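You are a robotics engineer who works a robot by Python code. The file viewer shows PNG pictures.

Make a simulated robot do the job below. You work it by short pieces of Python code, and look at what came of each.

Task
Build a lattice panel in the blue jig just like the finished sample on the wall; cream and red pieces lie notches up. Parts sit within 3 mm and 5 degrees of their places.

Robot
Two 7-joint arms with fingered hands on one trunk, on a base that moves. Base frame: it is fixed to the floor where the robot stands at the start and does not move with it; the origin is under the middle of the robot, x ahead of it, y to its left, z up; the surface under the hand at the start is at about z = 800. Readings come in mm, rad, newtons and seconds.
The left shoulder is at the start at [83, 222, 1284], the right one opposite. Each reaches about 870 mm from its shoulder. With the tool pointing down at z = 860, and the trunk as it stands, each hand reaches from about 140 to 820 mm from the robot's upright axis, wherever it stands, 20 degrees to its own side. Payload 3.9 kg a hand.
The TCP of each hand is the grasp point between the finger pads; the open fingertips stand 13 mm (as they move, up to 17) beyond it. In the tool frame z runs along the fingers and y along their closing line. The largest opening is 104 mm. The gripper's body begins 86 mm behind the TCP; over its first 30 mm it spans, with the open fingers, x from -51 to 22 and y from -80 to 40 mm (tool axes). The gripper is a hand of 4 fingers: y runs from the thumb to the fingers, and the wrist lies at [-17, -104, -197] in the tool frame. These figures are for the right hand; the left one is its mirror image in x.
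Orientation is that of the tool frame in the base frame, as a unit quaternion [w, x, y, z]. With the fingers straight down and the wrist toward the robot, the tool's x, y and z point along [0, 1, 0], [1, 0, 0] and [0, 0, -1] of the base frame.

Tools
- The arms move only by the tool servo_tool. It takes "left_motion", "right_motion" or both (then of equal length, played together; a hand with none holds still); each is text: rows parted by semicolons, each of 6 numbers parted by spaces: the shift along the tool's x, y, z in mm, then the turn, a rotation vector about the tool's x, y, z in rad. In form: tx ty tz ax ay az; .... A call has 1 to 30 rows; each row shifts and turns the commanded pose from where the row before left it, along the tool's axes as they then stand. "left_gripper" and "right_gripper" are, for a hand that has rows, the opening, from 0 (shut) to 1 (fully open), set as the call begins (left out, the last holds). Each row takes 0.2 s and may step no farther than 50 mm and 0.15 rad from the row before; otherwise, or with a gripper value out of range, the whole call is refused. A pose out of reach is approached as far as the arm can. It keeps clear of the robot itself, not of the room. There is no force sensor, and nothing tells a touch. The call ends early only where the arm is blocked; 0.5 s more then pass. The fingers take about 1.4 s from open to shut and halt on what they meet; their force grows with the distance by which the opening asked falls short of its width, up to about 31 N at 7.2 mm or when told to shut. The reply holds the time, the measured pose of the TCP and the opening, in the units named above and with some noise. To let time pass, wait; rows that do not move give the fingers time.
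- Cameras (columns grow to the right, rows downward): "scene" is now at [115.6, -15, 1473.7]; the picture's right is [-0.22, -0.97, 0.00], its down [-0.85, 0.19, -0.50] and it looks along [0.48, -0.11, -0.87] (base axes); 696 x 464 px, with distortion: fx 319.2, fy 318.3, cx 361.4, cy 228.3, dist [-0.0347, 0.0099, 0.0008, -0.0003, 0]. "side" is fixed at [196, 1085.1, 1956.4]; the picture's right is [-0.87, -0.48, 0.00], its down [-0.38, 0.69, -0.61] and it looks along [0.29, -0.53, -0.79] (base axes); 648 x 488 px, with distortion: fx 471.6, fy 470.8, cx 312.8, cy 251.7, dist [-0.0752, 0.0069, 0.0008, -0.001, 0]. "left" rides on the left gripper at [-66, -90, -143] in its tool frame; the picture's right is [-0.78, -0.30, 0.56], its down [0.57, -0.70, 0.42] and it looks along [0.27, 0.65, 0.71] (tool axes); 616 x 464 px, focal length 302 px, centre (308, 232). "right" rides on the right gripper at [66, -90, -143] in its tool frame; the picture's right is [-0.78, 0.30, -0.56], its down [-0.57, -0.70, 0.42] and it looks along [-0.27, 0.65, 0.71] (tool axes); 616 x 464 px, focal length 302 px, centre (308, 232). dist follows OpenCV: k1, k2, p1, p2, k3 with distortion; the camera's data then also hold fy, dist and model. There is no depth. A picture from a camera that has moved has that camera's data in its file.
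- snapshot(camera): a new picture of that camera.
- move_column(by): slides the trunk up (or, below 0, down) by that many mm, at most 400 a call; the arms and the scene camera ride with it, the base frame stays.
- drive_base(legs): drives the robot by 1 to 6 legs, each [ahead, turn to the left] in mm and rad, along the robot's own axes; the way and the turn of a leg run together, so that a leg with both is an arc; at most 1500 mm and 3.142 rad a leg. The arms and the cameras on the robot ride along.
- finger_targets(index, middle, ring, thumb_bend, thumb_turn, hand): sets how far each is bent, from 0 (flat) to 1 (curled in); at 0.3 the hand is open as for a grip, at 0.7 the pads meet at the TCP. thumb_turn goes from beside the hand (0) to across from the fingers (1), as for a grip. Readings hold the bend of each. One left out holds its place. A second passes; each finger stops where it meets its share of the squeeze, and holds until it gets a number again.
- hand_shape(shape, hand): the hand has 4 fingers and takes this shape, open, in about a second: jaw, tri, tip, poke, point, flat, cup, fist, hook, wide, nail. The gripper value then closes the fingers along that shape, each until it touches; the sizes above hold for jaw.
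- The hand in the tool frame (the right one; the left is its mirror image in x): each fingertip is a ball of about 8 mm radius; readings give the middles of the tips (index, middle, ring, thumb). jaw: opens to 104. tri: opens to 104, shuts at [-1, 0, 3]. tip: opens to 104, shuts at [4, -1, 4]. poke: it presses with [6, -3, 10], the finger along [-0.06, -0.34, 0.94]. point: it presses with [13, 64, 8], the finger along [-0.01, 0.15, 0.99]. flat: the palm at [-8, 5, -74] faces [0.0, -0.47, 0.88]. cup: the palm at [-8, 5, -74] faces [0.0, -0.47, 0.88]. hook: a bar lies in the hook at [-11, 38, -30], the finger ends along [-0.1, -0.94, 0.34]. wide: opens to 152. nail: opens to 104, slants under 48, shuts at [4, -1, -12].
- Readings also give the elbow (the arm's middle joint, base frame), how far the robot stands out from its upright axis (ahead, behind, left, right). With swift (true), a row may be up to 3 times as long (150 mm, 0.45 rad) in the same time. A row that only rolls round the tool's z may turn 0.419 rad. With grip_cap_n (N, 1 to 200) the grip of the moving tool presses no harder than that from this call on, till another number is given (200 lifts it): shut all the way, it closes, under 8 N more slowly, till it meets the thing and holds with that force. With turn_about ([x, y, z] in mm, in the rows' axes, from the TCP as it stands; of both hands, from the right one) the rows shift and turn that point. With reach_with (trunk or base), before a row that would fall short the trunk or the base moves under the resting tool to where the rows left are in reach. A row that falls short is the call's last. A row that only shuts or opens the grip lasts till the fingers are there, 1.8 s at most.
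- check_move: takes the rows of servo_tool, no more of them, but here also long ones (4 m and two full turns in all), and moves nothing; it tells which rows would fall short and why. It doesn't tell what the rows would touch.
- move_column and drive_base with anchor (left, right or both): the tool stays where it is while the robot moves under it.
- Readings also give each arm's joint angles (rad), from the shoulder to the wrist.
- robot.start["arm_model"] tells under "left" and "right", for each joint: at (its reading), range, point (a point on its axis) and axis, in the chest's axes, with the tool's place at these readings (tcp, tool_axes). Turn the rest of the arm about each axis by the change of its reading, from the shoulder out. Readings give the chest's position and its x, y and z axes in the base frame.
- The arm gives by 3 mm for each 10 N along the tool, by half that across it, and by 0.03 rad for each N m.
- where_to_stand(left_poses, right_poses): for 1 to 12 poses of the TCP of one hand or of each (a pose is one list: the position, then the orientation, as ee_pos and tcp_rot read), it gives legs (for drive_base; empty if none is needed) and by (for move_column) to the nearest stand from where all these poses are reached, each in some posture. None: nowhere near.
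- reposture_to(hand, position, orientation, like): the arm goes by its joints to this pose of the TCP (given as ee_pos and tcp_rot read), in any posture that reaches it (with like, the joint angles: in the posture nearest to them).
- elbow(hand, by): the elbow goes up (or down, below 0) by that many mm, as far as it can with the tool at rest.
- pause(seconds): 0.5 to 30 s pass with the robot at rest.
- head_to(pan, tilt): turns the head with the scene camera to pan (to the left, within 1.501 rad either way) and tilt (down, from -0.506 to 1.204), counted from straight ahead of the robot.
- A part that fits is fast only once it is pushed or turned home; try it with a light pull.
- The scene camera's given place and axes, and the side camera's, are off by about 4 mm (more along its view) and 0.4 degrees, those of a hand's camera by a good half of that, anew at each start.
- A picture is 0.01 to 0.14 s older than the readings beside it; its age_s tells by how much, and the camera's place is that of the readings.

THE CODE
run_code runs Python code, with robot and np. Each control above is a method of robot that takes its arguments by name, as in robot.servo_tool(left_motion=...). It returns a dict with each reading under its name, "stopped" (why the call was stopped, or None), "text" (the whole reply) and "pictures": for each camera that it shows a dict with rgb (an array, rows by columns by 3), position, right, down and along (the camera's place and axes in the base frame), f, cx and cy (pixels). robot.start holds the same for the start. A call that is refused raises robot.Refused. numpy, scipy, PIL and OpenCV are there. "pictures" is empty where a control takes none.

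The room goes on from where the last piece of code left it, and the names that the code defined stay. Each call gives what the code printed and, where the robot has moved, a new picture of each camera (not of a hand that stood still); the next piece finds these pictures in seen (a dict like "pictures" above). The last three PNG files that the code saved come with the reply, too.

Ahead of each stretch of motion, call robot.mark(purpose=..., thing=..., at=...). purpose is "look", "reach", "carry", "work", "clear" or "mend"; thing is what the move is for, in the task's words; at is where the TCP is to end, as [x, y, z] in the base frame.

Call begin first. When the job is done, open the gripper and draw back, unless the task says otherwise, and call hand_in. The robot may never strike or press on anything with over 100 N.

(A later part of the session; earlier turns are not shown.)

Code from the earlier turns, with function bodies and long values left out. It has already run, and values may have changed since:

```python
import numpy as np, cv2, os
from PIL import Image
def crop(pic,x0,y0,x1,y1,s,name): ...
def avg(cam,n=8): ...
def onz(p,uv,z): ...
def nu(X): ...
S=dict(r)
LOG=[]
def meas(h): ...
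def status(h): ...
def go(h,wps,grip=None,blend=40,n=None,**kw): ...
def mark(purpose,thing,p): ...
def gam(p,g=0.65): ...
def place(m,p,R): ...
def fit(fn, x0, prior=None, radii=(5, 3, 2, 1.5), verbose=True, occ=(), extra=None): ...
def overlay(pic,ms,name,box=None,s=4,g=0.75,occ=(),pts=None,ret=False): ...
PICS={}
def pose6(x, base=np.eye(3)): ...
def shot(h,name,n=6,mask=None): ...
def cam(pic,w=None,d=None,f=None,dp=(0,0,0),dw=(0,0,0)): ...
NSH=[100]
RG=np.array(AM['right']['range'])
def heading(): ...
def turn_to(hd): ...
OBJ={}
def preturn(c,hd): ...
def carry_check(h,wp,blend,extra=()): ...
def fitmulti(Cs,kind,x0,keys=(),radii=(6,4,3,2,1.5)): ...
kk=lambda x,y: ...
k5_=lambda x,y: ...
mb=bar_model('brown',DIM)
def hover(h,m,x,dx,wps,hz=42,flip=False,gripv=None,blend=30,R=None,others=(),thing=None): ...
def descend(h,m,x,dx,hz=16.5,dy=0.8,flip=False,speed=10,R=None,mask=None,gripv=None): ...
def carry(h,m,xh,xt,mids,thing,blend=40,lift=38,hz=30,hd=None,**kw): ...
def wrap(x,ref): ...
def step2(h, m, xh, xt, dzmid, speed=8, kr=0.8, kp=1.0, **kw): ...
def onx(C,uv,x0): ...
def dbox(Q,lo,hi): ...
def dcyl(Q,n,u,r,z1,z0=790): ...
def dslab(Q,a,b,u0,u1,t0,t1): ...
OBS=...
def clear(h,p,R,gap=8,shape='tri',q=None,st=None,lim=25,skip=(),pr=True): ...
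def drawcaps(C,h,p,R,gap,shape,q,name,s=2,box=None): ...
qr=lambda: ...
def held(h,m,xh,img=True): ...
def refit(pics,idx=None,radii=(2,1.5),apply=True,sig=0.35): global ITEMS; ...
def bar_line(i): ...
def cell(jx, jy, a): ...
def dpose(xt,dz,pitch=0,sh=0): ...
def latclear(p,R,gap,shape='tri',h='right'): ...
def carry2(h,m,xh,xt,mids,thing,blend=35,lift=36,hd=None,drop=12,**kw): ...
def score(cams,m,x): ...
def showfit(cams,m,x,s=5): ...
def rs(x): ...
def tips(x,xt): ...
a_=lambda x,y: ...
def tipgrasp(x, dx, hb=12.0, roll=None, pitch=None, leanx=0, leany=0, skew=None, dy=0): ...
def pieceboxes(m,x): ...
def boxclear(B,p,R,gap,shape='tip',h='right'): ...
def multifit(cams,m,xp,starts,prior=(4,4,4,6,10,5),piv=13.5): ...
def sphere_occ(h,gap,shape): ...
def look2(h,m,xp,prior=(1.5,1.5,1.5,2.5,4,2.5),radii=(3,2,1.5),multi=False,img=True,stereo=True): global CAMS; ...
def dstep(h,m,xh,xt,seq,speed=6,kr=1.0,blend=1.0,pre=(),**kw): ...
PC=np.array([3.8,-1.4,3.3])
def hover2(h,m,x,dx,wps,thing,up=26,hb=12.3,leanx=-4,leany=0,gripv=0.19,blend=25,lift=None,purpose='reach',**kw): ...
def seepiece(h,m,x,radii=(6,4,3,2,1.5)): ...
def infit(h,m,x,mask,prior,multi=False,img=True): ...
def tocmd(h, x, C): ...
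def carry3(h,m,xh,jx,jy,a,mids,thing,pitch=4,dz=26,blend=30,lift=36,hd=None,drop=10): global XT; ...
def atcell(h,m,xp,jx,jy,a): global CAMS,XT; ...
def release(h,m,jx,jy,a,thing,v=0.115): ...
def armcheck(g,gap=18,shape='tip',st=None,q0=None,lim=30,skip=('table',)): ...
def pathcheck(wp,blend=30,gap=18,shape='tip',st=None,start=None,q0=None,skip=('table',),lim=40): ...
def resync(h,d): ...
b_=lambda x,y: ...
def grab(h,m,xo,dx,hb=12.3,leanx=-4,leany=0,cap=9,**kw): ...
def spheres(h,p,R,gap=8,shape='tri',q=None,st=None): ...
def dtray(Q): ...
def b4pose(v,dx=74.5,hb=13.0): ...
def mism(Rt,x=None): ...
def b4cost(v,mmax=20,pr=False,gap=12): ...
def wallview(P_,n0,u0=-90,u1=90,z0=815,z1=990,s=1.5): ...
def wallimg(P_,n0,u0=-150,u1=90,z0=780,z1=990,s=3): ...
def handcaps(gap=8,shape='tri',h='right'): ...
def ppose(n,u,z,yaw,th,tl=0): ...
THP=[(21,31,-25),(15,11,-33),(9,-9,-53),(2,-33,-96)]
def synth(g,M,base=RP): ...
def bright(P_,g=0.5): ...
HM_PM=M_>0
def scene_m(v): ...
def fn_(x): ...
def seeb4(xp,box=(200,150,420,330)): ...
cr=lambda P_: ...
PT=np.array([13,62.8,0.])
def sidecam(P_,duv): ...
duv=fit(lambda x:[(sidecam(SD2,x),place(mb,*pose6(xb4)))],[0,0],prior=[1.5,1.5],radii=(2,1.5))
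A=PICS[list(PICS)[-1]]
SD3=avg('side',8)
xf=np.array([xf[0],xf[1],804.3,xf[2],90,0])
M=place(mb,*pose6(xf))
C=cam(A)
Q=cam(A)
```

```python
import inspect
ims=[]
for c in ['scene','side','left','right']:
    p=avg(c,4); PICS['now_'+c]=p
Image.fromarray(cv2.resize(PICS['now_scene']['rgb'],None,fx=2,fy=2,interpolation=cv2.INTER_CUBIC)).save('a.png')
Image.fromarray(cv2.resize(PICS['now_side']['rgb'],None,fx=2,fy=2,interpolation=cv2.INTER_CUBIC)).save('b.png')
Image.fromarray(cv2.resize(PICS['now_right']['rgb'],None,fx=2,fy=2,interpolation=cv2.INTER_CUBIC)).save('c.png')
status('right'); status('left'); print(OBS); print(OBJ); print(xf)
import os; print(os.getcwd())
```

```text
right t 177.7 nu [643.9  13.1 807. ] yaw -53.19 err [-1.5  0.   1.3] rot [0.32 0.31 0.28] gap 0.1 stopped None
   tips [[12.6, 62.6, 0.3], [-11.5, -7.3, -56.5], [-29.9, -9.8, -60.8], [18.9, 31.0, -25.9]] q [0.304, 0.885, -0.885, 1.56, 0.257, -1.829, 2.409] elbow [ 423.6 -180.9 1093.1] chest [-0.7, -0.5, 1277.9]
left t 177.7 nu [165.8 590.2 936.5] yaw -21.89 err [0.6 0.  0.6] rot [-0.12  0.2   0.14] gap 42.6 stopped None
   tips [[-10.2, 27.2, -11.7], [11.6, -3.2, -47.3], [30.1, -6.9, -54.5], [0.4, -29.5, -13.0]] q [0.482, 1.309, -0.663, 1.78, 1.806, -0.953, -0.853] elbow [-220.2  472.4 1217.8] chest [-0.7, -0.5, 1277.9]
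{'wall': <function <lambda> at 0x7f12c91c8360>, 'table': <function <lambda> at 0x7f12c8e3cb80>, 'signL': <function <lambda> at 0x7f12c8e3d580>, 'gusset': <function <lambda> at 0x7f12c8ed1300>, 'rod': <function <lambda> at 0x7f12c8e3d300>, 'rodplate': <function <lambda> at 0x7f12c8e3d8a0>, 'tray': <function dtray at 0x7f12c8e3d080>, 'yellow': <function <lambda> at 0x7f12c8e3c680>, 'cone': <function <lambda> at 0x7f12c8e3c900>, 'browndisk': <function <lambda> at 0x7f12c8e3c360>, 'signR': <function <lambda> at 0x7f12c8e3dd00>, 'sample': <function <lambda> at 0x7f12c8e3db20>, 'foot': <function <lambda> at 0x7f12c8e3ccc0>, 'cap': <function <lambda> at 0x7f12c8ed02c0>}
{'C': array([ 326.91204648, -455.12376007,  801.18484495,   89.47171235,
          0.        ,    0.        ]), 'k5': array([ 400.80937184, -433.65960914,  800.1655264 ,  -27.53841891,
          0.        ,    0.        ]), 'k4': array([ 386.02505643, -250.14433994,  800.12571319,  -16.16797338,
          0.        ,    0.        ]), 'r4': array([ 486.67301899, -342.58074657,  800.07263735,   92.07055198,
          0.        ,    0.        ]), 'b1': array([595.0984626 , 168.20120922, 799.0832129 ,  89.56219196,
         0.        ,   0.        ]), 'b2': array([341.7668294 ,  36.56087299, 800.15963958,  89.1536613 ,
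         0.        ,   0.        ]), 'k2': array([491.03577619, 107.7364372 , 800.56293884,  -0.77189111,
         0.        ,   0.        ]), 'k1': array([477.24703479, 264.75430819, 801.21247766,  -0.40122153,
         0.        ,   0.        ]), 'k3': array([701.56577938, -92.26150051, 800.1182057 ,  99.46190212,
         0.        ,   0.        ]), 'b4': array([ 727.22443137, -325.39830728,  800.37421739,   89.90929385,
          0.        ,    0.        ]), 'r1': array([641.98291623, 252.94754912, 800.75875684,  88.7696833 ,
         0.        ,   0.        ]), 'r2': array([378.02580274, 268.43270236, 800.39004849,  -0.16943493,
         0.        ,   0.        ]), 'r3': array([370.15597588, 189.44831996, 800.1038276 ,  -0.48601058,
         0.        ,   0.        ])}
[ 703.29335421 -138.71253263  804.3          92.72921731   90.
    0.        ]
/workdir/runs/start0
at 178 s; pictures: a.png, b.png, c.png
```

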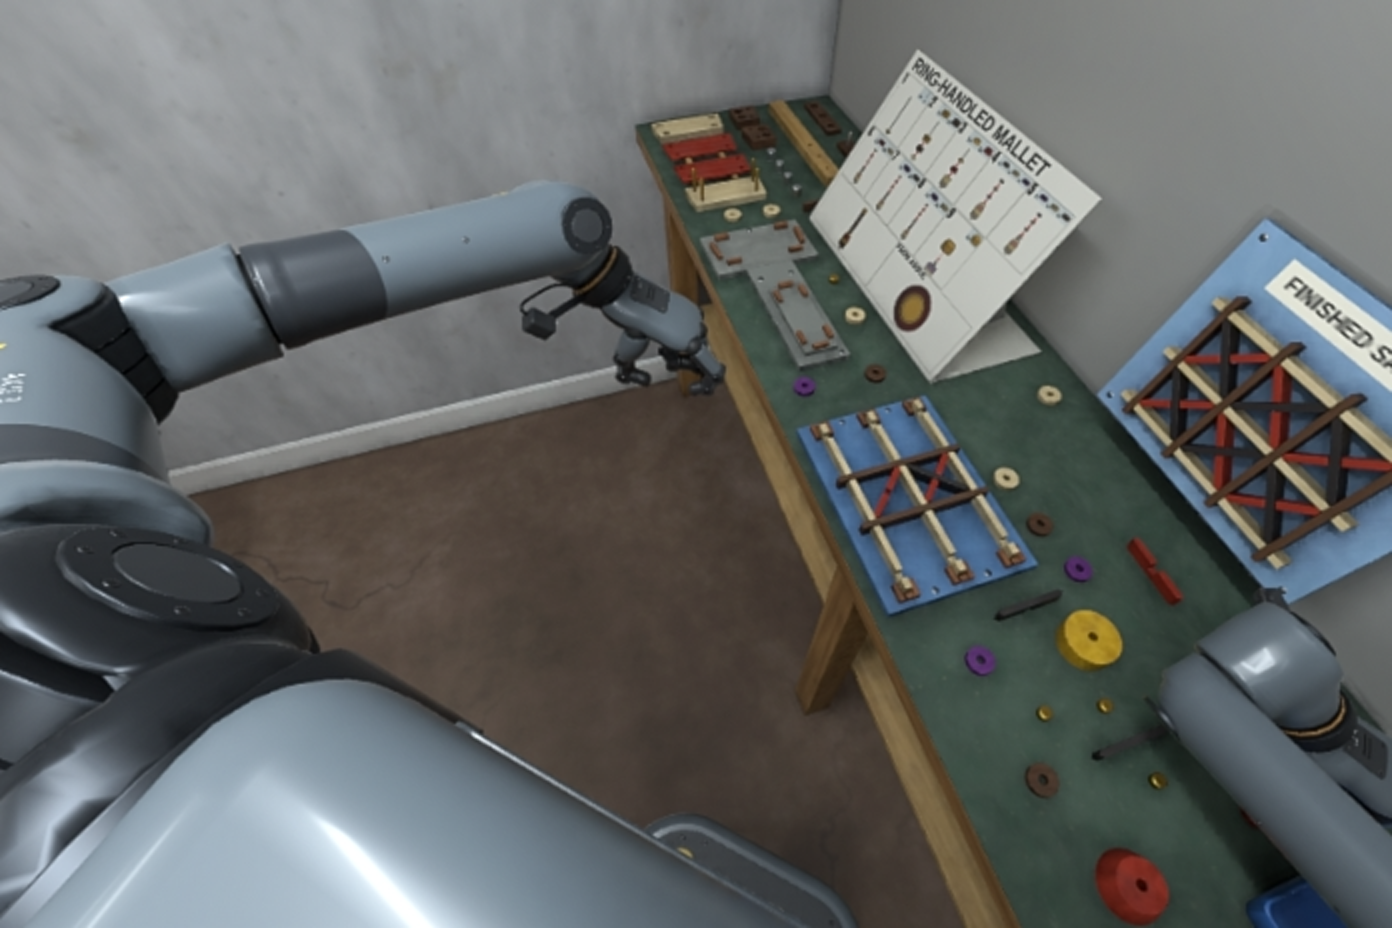

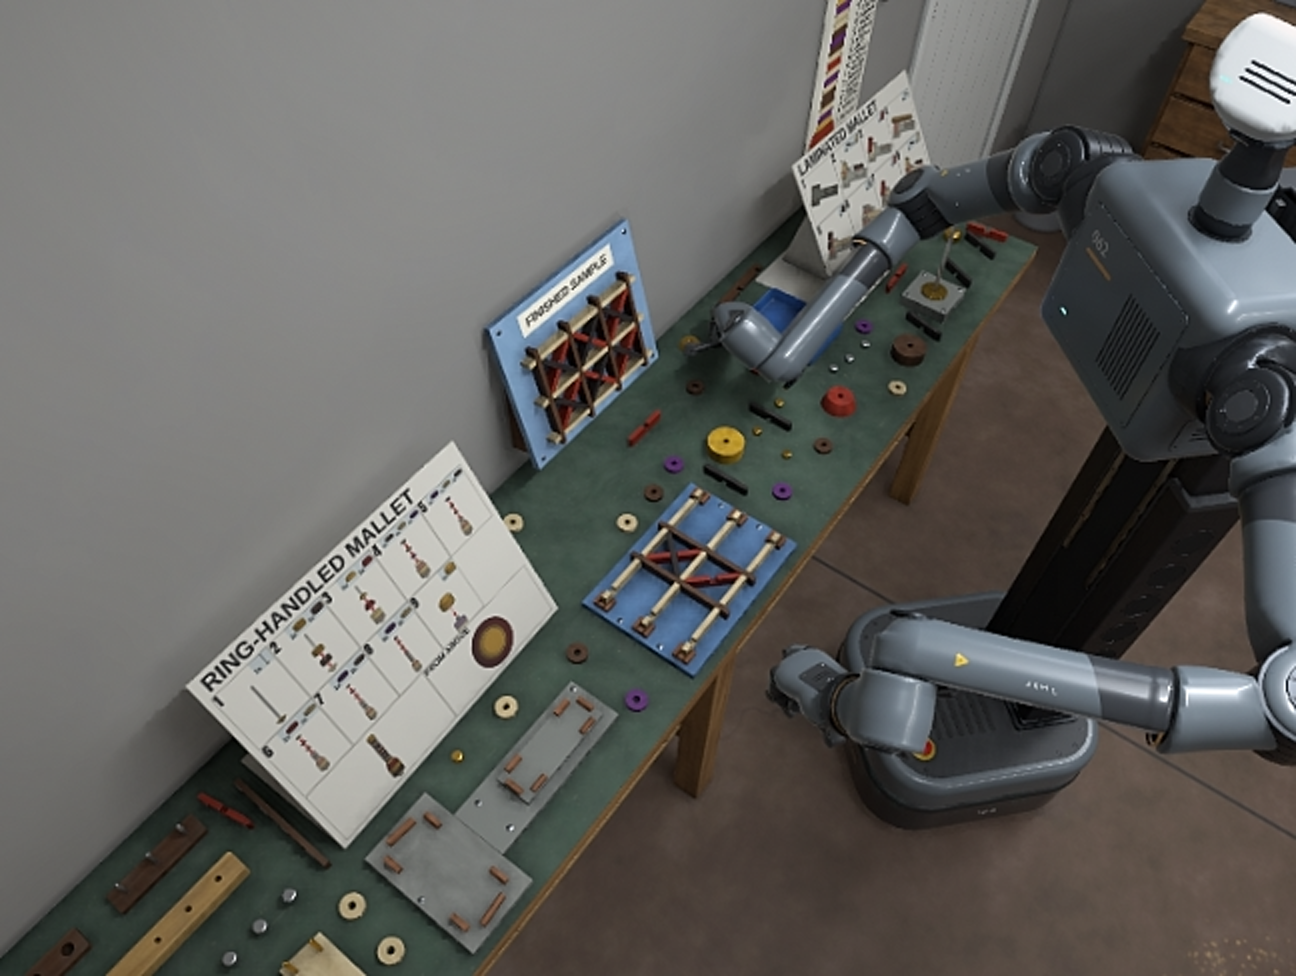

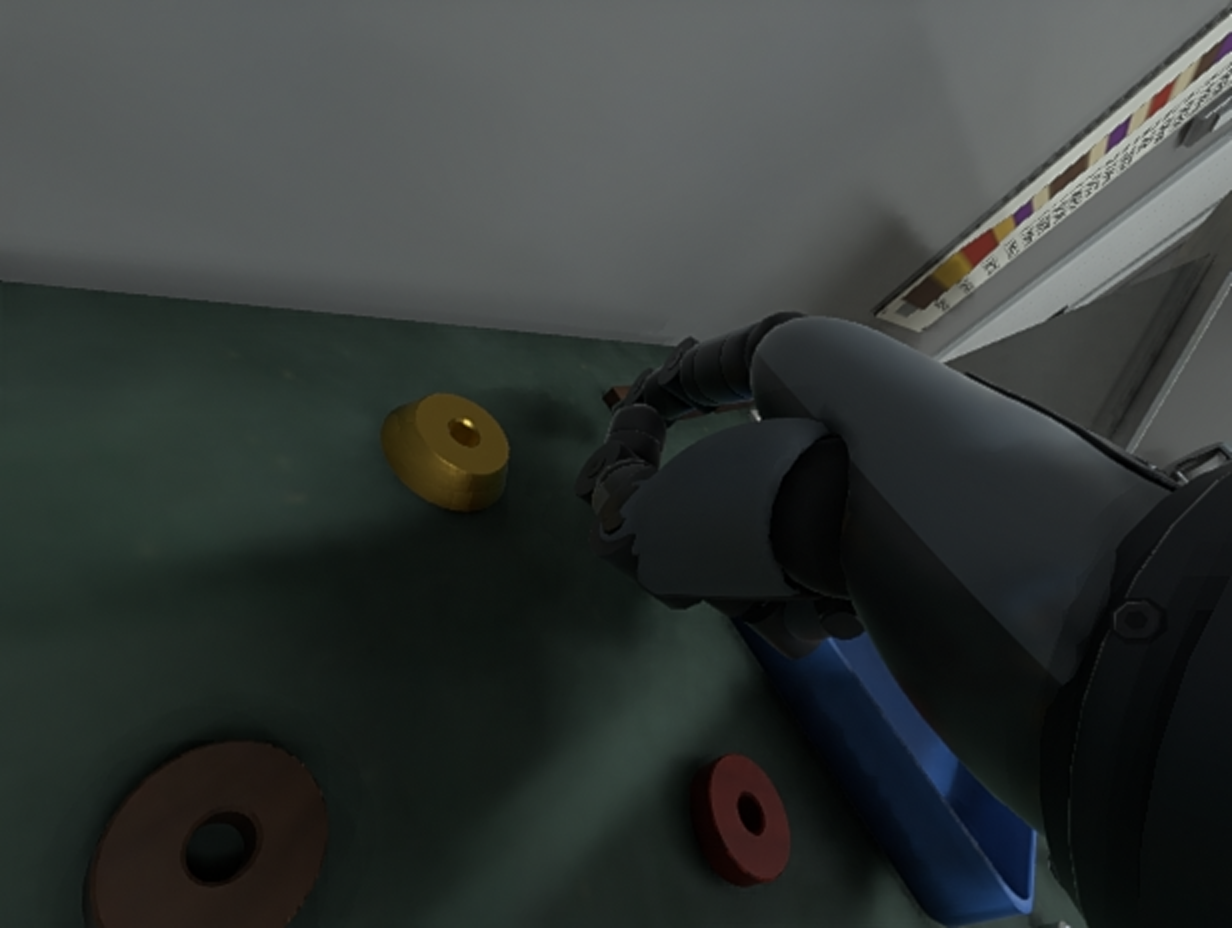

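```python
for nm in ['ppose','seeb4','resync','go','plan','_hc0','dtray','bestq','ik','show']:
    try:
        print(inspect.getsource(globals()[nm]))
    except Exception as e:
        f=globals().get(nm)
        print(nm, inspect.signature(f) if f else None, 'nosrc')
print(PT,THP,PC)
print(mb if not isinstance(mb,tuple) else [np.shape(a) for a in mb])
```

```text
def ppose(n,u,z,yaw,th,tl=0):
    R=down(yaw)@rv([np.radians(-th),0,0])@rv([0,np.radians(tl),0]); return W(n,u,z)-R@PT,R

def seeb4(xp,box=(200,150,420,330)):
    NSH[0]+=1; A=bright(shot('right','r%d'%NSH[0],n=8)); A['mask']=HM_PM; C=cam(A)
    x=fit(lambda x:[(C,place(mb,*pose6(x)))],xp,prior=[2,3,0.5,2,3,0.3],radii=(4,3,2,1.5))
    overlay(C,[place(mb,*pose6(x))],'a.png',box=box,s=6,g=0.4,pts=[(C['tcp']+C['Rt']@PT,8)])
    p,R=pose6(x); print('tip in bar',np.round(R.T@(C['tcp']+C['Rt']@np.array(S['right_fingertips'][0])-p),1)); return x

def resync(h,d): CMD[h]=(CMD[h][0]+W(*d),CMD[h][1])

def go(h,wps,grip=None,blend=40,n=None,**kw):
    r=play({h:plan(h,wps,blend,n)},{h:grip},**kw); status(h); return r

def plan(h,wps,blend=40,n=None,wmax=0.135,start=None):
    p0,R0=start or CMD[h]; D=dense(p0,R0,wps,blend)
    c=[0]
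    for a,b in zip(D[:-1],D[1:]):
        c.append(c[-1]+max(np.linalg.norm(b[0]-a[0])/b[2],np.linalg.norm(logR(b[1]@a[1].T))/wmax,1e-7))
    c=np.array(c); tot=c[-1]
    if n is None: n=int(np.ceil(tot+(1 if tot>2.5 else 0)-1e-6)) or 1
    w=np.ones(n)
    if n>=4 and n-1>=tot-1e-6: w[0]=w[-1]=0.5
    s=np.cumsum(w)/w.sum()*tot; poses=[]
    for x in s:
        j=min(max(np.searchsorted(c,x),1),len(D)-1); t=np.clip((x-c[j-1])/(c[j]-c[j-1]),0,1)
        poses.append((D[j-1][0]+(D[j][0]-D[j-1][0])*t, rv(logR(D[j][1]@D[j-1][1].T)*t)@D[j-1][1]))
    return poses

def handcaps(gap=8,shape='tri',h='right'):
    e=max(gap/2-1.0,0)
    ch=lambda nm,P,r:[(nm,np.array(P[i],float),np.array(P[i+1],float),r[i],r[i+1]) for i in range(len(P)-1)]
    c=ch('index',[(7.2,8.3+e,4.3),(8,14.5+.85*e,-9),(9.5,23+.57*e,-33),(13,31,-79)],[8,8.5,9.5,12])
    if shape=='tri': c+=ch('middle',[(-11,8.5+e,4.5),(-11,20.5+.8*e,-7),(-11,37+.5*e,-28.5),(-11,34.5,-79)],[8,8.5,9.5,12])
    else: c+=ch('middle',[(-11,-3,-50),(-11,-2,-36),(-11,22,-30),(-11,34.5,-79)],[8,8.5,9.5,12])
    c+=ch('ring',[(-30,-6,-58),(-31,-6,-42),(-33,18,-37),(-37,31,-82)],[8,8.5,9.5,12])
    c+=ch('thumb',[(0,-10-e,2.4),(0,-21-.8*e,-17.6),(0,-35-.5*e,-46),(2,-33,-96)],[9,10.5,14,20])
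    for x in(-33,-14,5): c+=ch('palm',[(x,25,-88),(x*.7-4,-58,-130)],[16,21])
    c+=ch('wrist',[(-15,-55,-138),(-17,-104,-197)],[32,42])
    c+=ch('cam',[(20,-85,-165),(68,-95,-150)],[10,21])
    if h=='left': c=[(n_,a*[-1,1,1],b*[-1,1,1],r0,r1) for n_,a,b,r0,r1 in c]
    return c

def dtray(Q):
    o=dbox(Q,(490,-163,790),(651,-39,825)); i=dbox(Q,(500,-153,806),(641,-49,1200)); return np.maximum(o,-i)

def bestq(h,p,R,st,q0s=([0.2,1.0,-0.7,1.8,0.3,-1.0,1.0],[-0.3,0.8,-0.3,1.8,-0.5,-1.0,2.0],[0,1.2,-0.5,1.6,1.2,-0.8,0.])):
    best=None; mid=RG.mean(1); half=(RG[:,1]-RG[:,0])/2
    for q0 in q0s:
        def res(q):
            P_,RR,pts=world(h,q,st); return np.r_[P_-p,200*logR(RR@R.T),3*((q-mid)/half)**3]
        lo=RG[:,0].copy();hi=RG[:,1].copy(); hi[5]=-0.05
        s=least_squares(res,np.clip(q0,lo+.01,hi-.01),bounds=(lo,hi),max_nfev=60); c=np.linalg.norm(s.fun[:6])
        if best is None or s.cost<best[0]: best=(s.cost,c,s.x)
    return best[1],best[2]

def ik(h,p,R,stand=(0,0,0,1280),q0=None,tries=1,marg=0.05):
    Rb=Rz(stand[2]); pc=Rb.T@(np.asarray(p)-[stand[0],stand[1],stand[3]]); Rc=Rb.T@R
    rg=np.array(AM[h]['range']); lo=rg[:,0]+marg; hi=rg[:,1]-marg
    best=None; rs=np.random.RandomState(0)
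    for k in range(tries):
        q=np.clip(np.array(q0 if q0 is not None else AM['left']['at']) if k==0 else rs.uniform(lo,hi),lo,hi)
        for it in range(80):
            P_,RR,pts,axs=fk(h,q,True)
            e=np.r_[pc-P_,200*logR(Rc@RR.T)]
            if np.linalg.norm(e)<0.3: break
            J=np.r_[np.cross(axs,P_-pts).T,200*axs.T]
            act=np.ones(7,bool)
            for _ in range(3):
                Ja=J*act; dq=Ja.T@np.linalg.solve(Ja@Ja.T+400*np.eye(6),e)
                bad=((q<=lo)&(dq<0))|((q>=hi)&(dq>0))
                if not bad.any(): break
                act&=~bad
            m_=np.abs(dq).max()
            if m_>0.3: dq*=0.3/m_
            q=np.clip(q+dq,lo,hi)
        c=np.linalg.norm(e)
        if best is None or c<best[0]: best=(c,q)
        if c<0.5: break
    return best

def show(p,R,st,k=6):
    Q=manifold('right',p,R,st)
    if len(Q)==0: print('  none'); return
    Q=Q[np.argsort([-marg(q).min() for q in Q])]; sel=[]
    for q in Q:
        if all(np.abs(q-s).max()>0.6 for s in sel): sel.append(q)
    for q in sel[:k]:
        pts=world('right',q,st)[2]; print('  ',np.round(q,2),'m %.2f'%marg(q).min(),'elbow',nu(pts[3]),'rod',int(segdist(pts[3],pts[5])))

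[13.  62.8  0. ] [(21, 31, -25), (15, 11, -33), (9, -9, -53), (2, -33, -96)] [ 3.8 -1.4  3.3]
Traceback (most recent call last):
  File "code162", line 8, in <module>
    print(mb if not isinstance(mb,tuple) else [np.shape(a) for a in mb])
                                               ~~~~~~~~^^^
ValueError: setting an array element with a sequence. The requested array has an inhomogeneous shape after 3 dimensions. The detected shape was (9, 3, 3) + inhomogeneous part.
at 178 s; pictures: none, as the robot has not moved
```

```python
print(np.round(RG,2).tolist())
p,R=pose6(xf); print('bar axes',nu(R[:,0]*100),nu(R[:,1]*100),nu(R[:,2]*100)); print('press point',nu(p+R@[49,0,9]))
for y0,y1 in [(-53.5,-25),(-45,-15),(-35,-5)]:
  for th in (12,8,4):
    wp=[ppose(709.5,-60,826,y0,th),ppose(709.5,-90,824,y0,th),ppose(709.5,-90,815,y0,th),ppose(703,-45,815,y0+8,th),ppose(619,64,815,y1,th)]
    print(y0,th,end=' '); pathcheck([(a,b,15) for a,b in wp],blend=5,gap=0,shape='point',lim=25)
```

```text
[[-1.15, 2.97], [-0.4, 2.57], [-2.57, 2.57], [0.03, 2.51], [-2.86, 2.86], [-2.01, 2.01], [-3.0, 3.0]]
bar axes [-4.8 99.9  0. ] [ -0.  -0. 100.] [99.9  4.8  0. ]
press point [709.9 -89.3 804.3]
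-53.5 12 18 rows; end q [ 0.24  0.93 -1.07  1.84  0.02 -1.71  2.29] e 0.1 {'tray': (2.3, 'middle', [657.0, -30.0, 802.0]), 'cap': (22.5, 'index', [604.0, 34.0, 802.0])}
-53.5 8 18 rows; end q [ 0.22  0.96 -1.01  1.88  0.08 -1.68  2.26] e 0.1 {'tray': (5.7, 'middle', [652.0, -16.0, 806.0]), 'cap': (22.5, 'index', [603.0, 35.0, 806.0])}
-53.5 4 18 rows; end q [ 0.2   0.98 -0.96  1.92  0.14 -1.64  2.22] e 0.1 {'tray': (8.8, 'middle', [652.0, -16.0, 811.0]), 'cap': (22.5, 'index', [603.0, 35.0, 811.0])}
-45 12 17 rows; end q [ 0.18  1.03 -1.08  1.91 -0.07 -1.57  2.22] e 0.1 {'tray': (1.4, 'middle', [647.0, -22.0, 802.0]), 'cap': (22.8, 'index', [605.0, 21.0, 802.0])}
-45 8 18 rows; end q [ 0.16  1.05 -1.02  1.95 -0.   -1.53  2.18] e 0.1 {'tray': (5.1, 'middle', [648.0, -28.0, 806.0]), 'cap': (22.3, 'index', [602.0, 24.0, 806.0])}
-45 4 18 rows; end q [ 0.14  1.08 -0.97  1.98  0.07 -1.5   2.14] e 0.1 {'tray': (7.9, 'middle', [642.0, -15.0, 811.0]), 'cap': (22.3, 'index', [601.0, 24.0, 811.0])}
-35 12 18 rows; end q [ 0.12  1.13 -1.09  1.96 -0.16 -1.4   2.17] e 0.1 {'tray': (1.4, 'middle', [642.0, -30.0, 802.0]), 'cap': (22.5, 'index', [602.0, 11.0, 802.0])}
-35 8 18 rows; end q [ 0.1   1.15 -1.03  1.99 -0.08 -1.37  2.12] e 0.1 {'tray': (4.6, 'middle', [642.0, -30.0, 806.0]), 'cap': (22.5, 'index', [602.0, 11.0, 806.0])}
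-35 4 18 rows; end q [ 0.08  1.17 -0.97  2.02  0.01 -1.34  2.06] e 0.1 {'tray': (7.6, 'middle', [632.0, -19.0, 811.0]), 'cap': (22.5, 'index', [602.0, 11.0, 811.0])}
at 178 s; pictures: none, as the robot has not moved
```

```python
wp=[ppose(704,-50,828,-48,6)+(30,),ppose(711,-89.3,824,-45,3)+(20,),ppose(711,-89.3,819,-45,3)+(8,)]
pathcheck(wp,blend=8,gap=0,shape='point',lim=25)
assert carry_check('right',wp,8,[ppose(711,-89.3,811,-45,3),ppose(619,64,811,-15,3)])
mark('mend','brown bar lying flat behind the tray',ppose(711,-89.3,811,-45,3)[0])
go('right',wp,blend=8)
p,R=meas('right'); print('tip',nu(p+R@S['right_fingertips'][0]))
NSH[0]+=1; A=bright(shot('right','r%d'%NSH[0],n=8)); A['mask']=HM_PM; C=cam(A)
overlay(C,[place(mb,*pose6(xf))],'a.png',box=(200,150,420,330),s=6,g=0.4,pts=[(C['tcp']+C['Rt']@PT,8)])
```

```text
5 rows; end q [ 0.05  1.18 -0.71  1.78  0.39 -1.5   2.28] e 0.1 {'tray': (15.4, 'middle', [658.0, -54.0, 816.0])}
9 every row is in reach
right t 179.4 nu [656.6 -54.7 816.2] yaw -44.85 err [-0.9 -0.6  0.5] rot [0.32 0.04 0.16] gap 0.1 stopped None
   tips [[13.1, 63.9, 0.6], [-11.5, -7.3, -56.5], [-29.9, -9.8, -60.8], [18.9, 31.0, -25.9]] q [0.045, 1.187, -0.702, 1.796, 0.4, -1.499, 2.278] elbow [ 414.6 -269.5 1153. ] chest [-0.9, -0.4, 1277.7]
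tip [711.1 -90.5 818.7]
overlay box (200, 150, 420, 330) scale 6.0
at 179 s; pictures: scene, right, side, a.png
```

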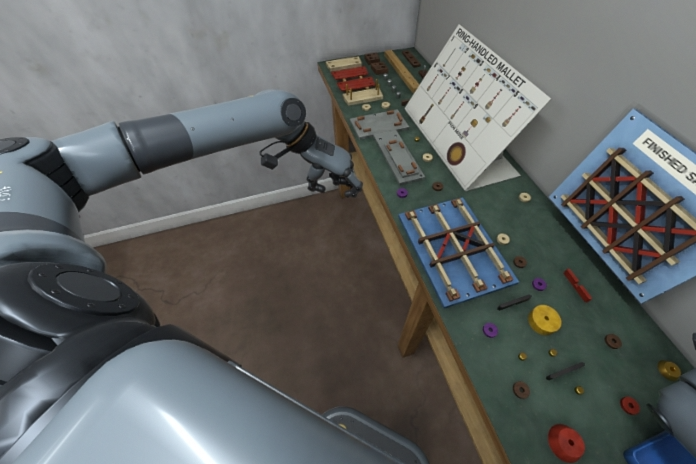

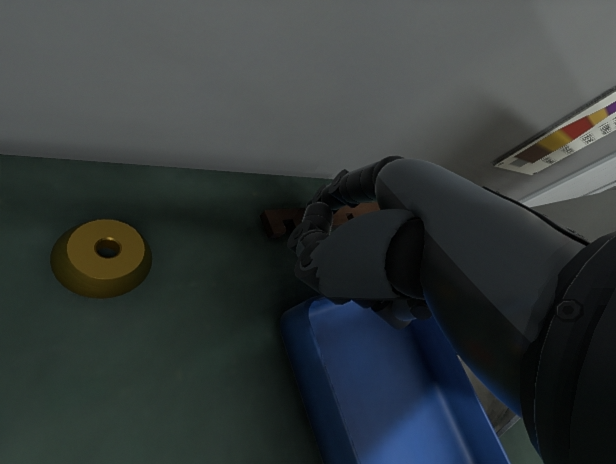

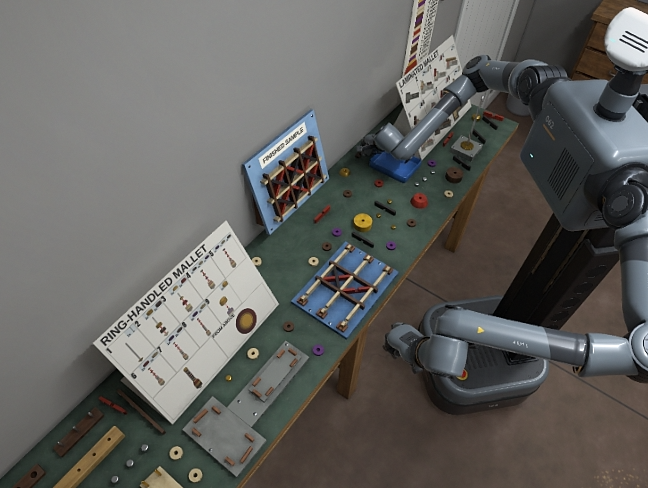

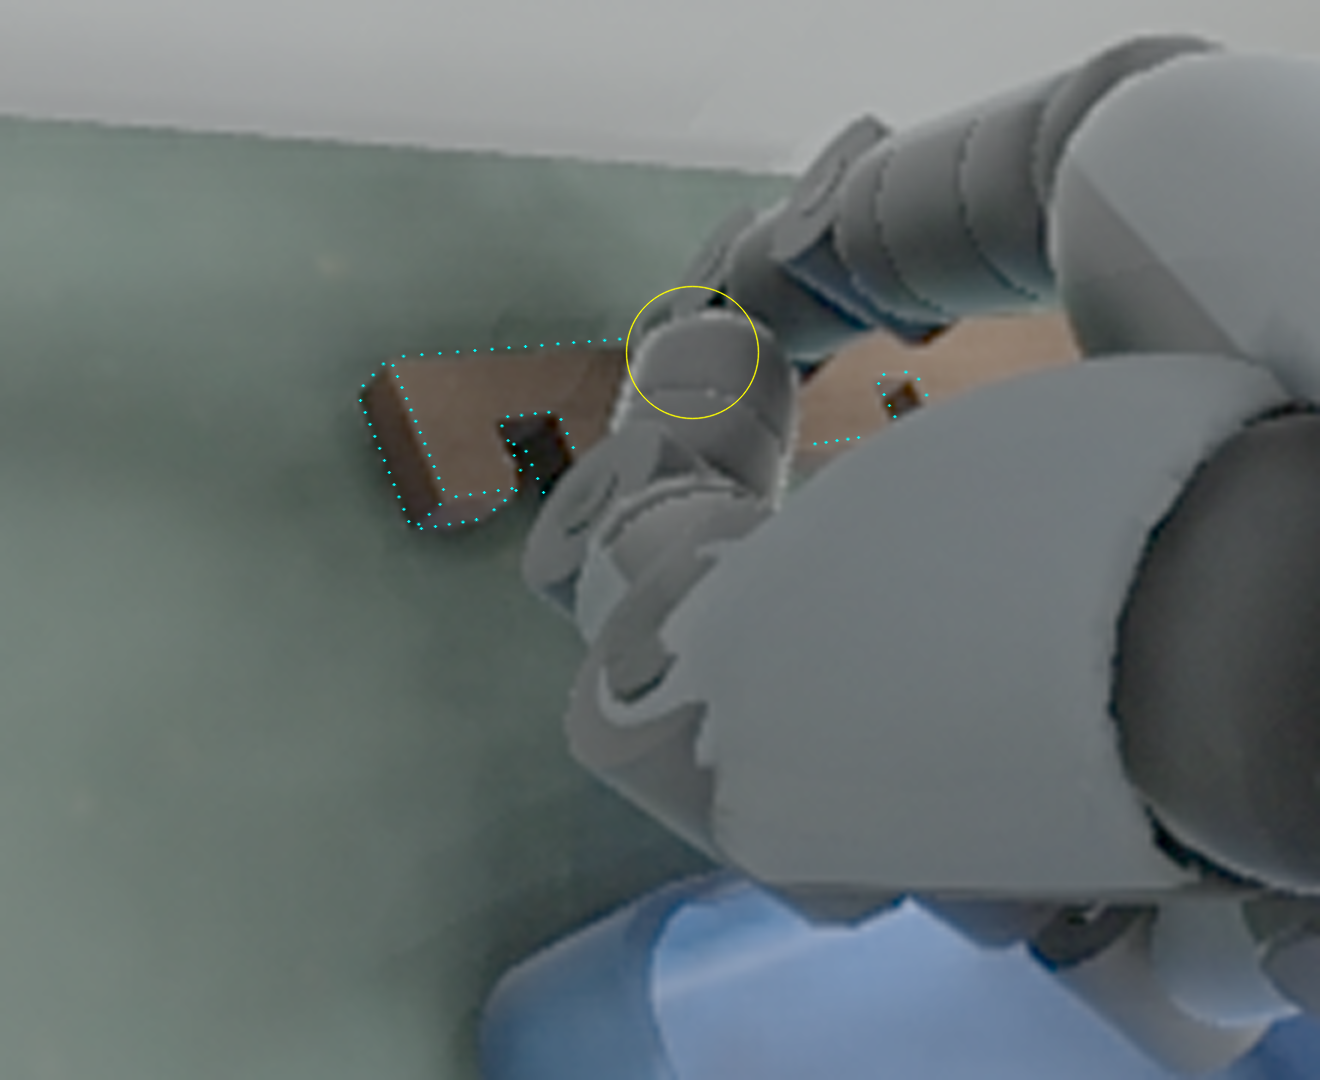

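```python
mark('mend','brown bar lying flat behind the tray',ppose(706,-45,811,-41,3)[0])
wp=[ppose(709.8,-89,811,-45,3)+(4,),ppose(709,-70,811,-44,3)+(10,),ppose(706.5,-45,811,-41,3)+(12,)]
go('right',wp,blend=1.5)
p,R=meas('right'); print('tip',nu(p+R@S['right_fingertips'][0]))
xp=xf.copy(); xp[0]-=2; xp[1]+=41
xf1=seeb4(xp); print(xf1)
```

```text
right t 181.2 nu [650.8 -14.3 811.4] yaw -41.03 err [ 0.2 -0.6  3.7] rot [ 0.04  0.05 -0.03] gap 0.1 stopped None
   tips [[12.3, 64.1, -0.3], [-11.5, -7.3, -56.5], [-29.9, -9.8, -60.8], [18.9, 31.0, -25.9]] q [0.127, 1.101, -0.761, 1.759, 0.344, -1.534, 2.239] elbow [ 420.4 -244.8 1133.7] chest [-1.0, -0.4, 1277.5]
tip [707.2 -47.  815. ]
fit n [34] rms 0.73 x [698.09, -99.38, 804.3, 91.1, 88.87, -0.04] sd [0.35, 0.55, 0.48, 0.23, 1.25, 0.29]
overlay box (200, 150, 420, 330) scale 6.0
tip in bar [53.2  8.5  9.9]
[698.08961216 -99.37932361 804.29831639  91.10170467  88.8749927
  -0.036565  ]
at 181 s; pictures: scene, right, side, a.png
```

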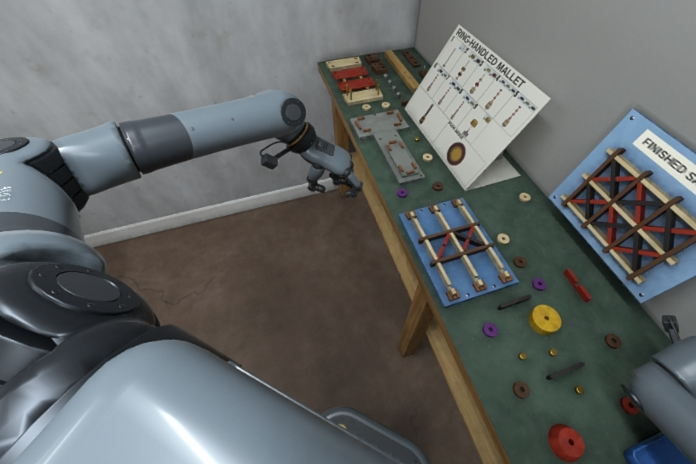

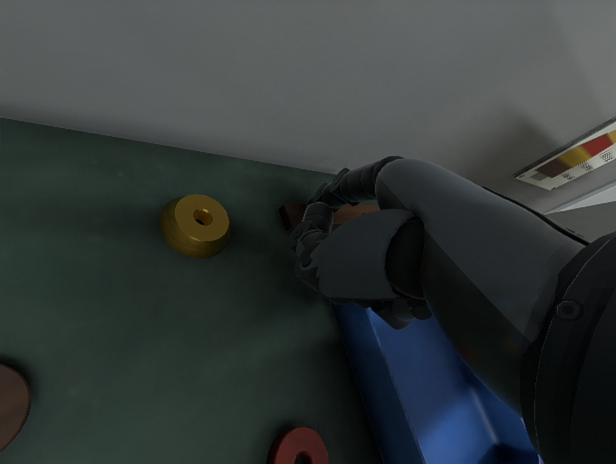

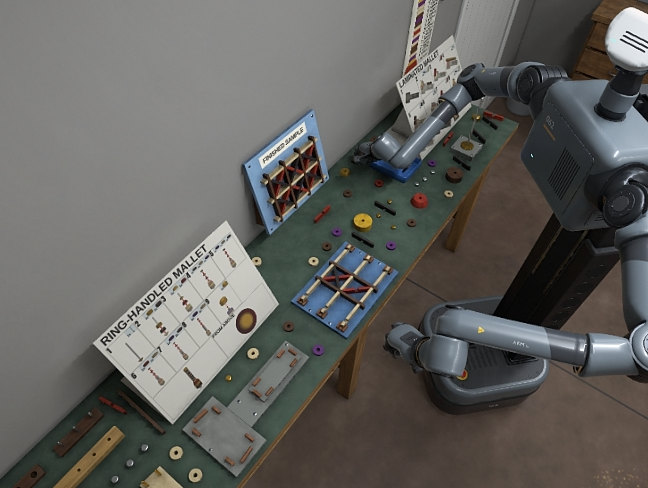

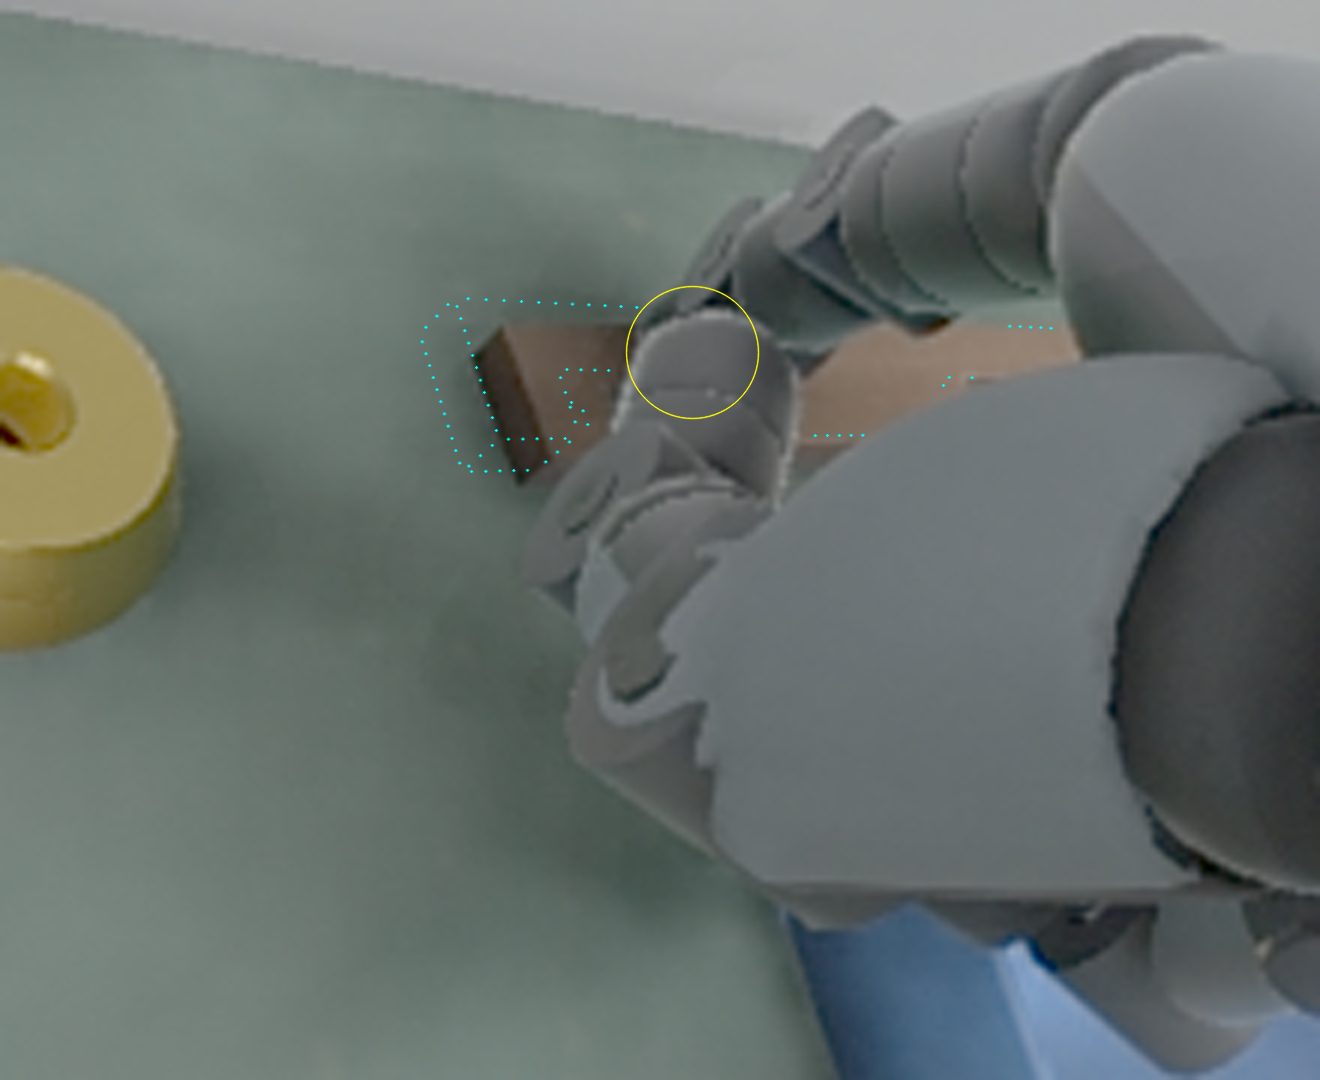

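```python
xp=xf.copy(); xp[0]=699.5; xp[1]=-108; xp[3]=94.5
xf1=seeb4(xp); print(xf1)
p,R=pose6(xf1); print('ends',nu(p+R@[84,0,9]),nu(p+R@[-84,0,9]))
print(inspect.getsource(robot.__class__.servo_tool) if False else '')
for L in LOG[-3:]: print(L['clock'],L['right_fingertips'][0],nu(L['right_ee_pos']))
```

```text
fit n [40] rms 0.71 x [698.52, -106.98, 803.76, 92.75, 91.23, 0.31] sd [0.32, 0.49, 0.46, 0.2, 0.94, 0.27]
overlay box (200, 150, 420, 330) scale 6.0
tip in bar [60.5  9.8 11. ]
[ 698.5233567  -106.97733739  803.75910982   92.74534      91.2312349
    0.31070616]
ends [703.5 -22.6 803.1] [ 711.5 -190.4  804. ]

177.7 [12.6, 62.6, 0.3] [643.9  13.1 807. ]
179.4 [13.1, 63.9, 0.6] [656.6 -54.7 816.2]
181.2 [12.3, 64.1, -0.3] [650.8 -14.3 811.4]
at 181 s; pictures: a.png
```

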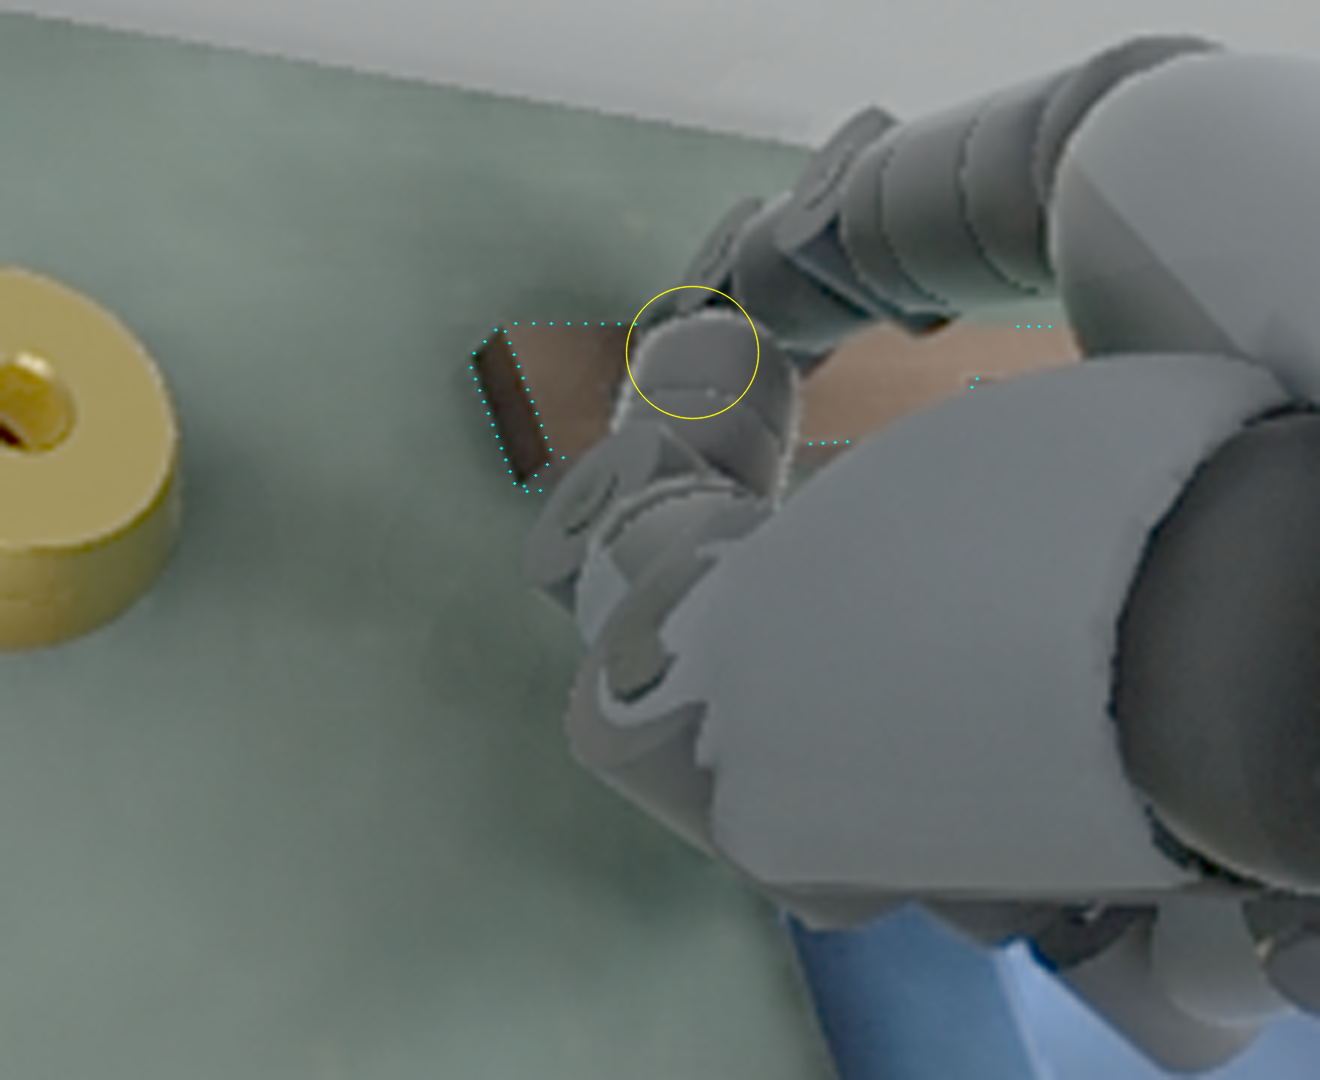

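```python
for th in (3,0,-3):
  for yw in (-41,-50):
    wp=[ppose(707,-45,819,-41,3)+(8,),ppose(724,-36,819,yw,th)+(15,),ppose(724,-36,809.5,yw,th)+(8,),ppose(681,-35,809.5,yw,th)+(10,)]
    print(th,yw,end=' '); pathcheck([(a,b,3) for a,b,c in wp],blend=3,gap=0,shape='point',lim=25)
```

```text
3 -41 27 rows; end q [ 0.12  1.08 -0.78  1.81  0.31 -1.58  2.28] e 0.0 {'wall': (20.8, 'index', [668.0, -5.0, 813.0]), 'tray': (8.1, 'middle', [651.0, -14.0, 809.0])}
3 -50 30 rows; end q [ 0.18  1.   -0.76  1.73  0.36 -1.68  2.35] e 0.0 {'wall': (20.8, 'index', [674.0, 4.0, 813.0]), 'tray': (8.1, 'middle', [651.0, -14.0, 809.0]), 'cap': (22.0, 'thumb', [671.0, 4.0, 806.0])}
0 -41 27 rows; end q [ 0.1   1.1  -0.75  1.83  0.37 -1.55  2.26] e 0.0 {'wall': (20.8, 'index', [668.0, -5.0, 816.0]), 'tray': (8.1, 'middle', [651.0, -14.0, 809.0])}
0 -50 30 rows; end q [ 0.16  1.02 -0.73  1.75  0.41 -1.65  2.33] e 0.0 {'wall': (20.8, 'index', [674.0, 4.0, 816.0]), 'tray': (8.1, 'middle', [651.0, -14.0, 809.0]), 'cap': (24.5, 'thumb', [671.0, 4.0, 810.0])}
-3 -41 27 rows; end q [ 0.08  1.12 -0.71  1.84  0.42 -1.52  2.24] e 0.0 {'wall': (20.8, 'index', [668.0, -5.0, 817.0]), 'tray': (8.1, 'middle', [651.0, -14.0, 809.0])}
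-3 -50 30 rows; end q [ 0.14  1.04 -0.69  1.77  0.46 -1.62  2.31] e 0.0 {'wall': (20.8, 'index', [674.0, 4.0, 820.0]), 'tray': (8.1, 'middle', [651.0, -14.0, 809.0])}
at 181 s; pictures: none, as the robot has not moved
```

```python
mark('mend','brown bar lying flat behind the tray',ppose(681,-35,809.5,-41,2)[0])
wp=[ppose(707,-45,820,-41,3)+(8,),ppose(725,-36,820,-41,2)+(15,),ppose(725,-36,809.5,-41,2)+(8,),ppose(681,-35,809.5,-41,2)+(12,)]
go('right',wp,blend=3)
p,R=meas('right'); print('tip',nu(p+R@S['right_fingertips'][0]))
xp=xf1.copy(); xp[0]=686.5; xp[1]=-108.5; xp[3]=113; xp[4]=90; xp[5]=0; xp[2]=804.3
xf2=seeb4(xp); print(xf2)
```

```text
right t 183.4 nu [623.4  -2.8 808.3] yaw -40.92 err [-1.7  0.9  1. ] rot [0.27 0.37 0.07] gap 96.1 stopped None
   tips [[13.5, 63.6, -0.3], [-11.5, -7.3, -56.5], [-29.9, -9.8, -60.8], [18.9, 31.0, -25.9]] q [0.103, 1.093, -0.764, 1.827, 0.339, -1.566, 2.274] elbow [ 412.2 -249.3 1125.9] chest [-0.5, 0.2, 1276.5]
tip [680.3 -34.2 810.3]
fit n [3] rms 0.19 x [685.94, -108.55, 804.28, 113.58, 89.69, 0.0] sd [0.43, 0.87, 0.48, 1.22, 2.71, 0.3]
overlay box (200, 150, 420, 330) scale 6.0
tip in bar [69.6  4.9 25.3]
[ 685.94064766 -108.54706666  804.27983427  113.5811412    89.69370214
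    0.0001594 ]
at 183 s; pictures: scene, right, side, a.png
```

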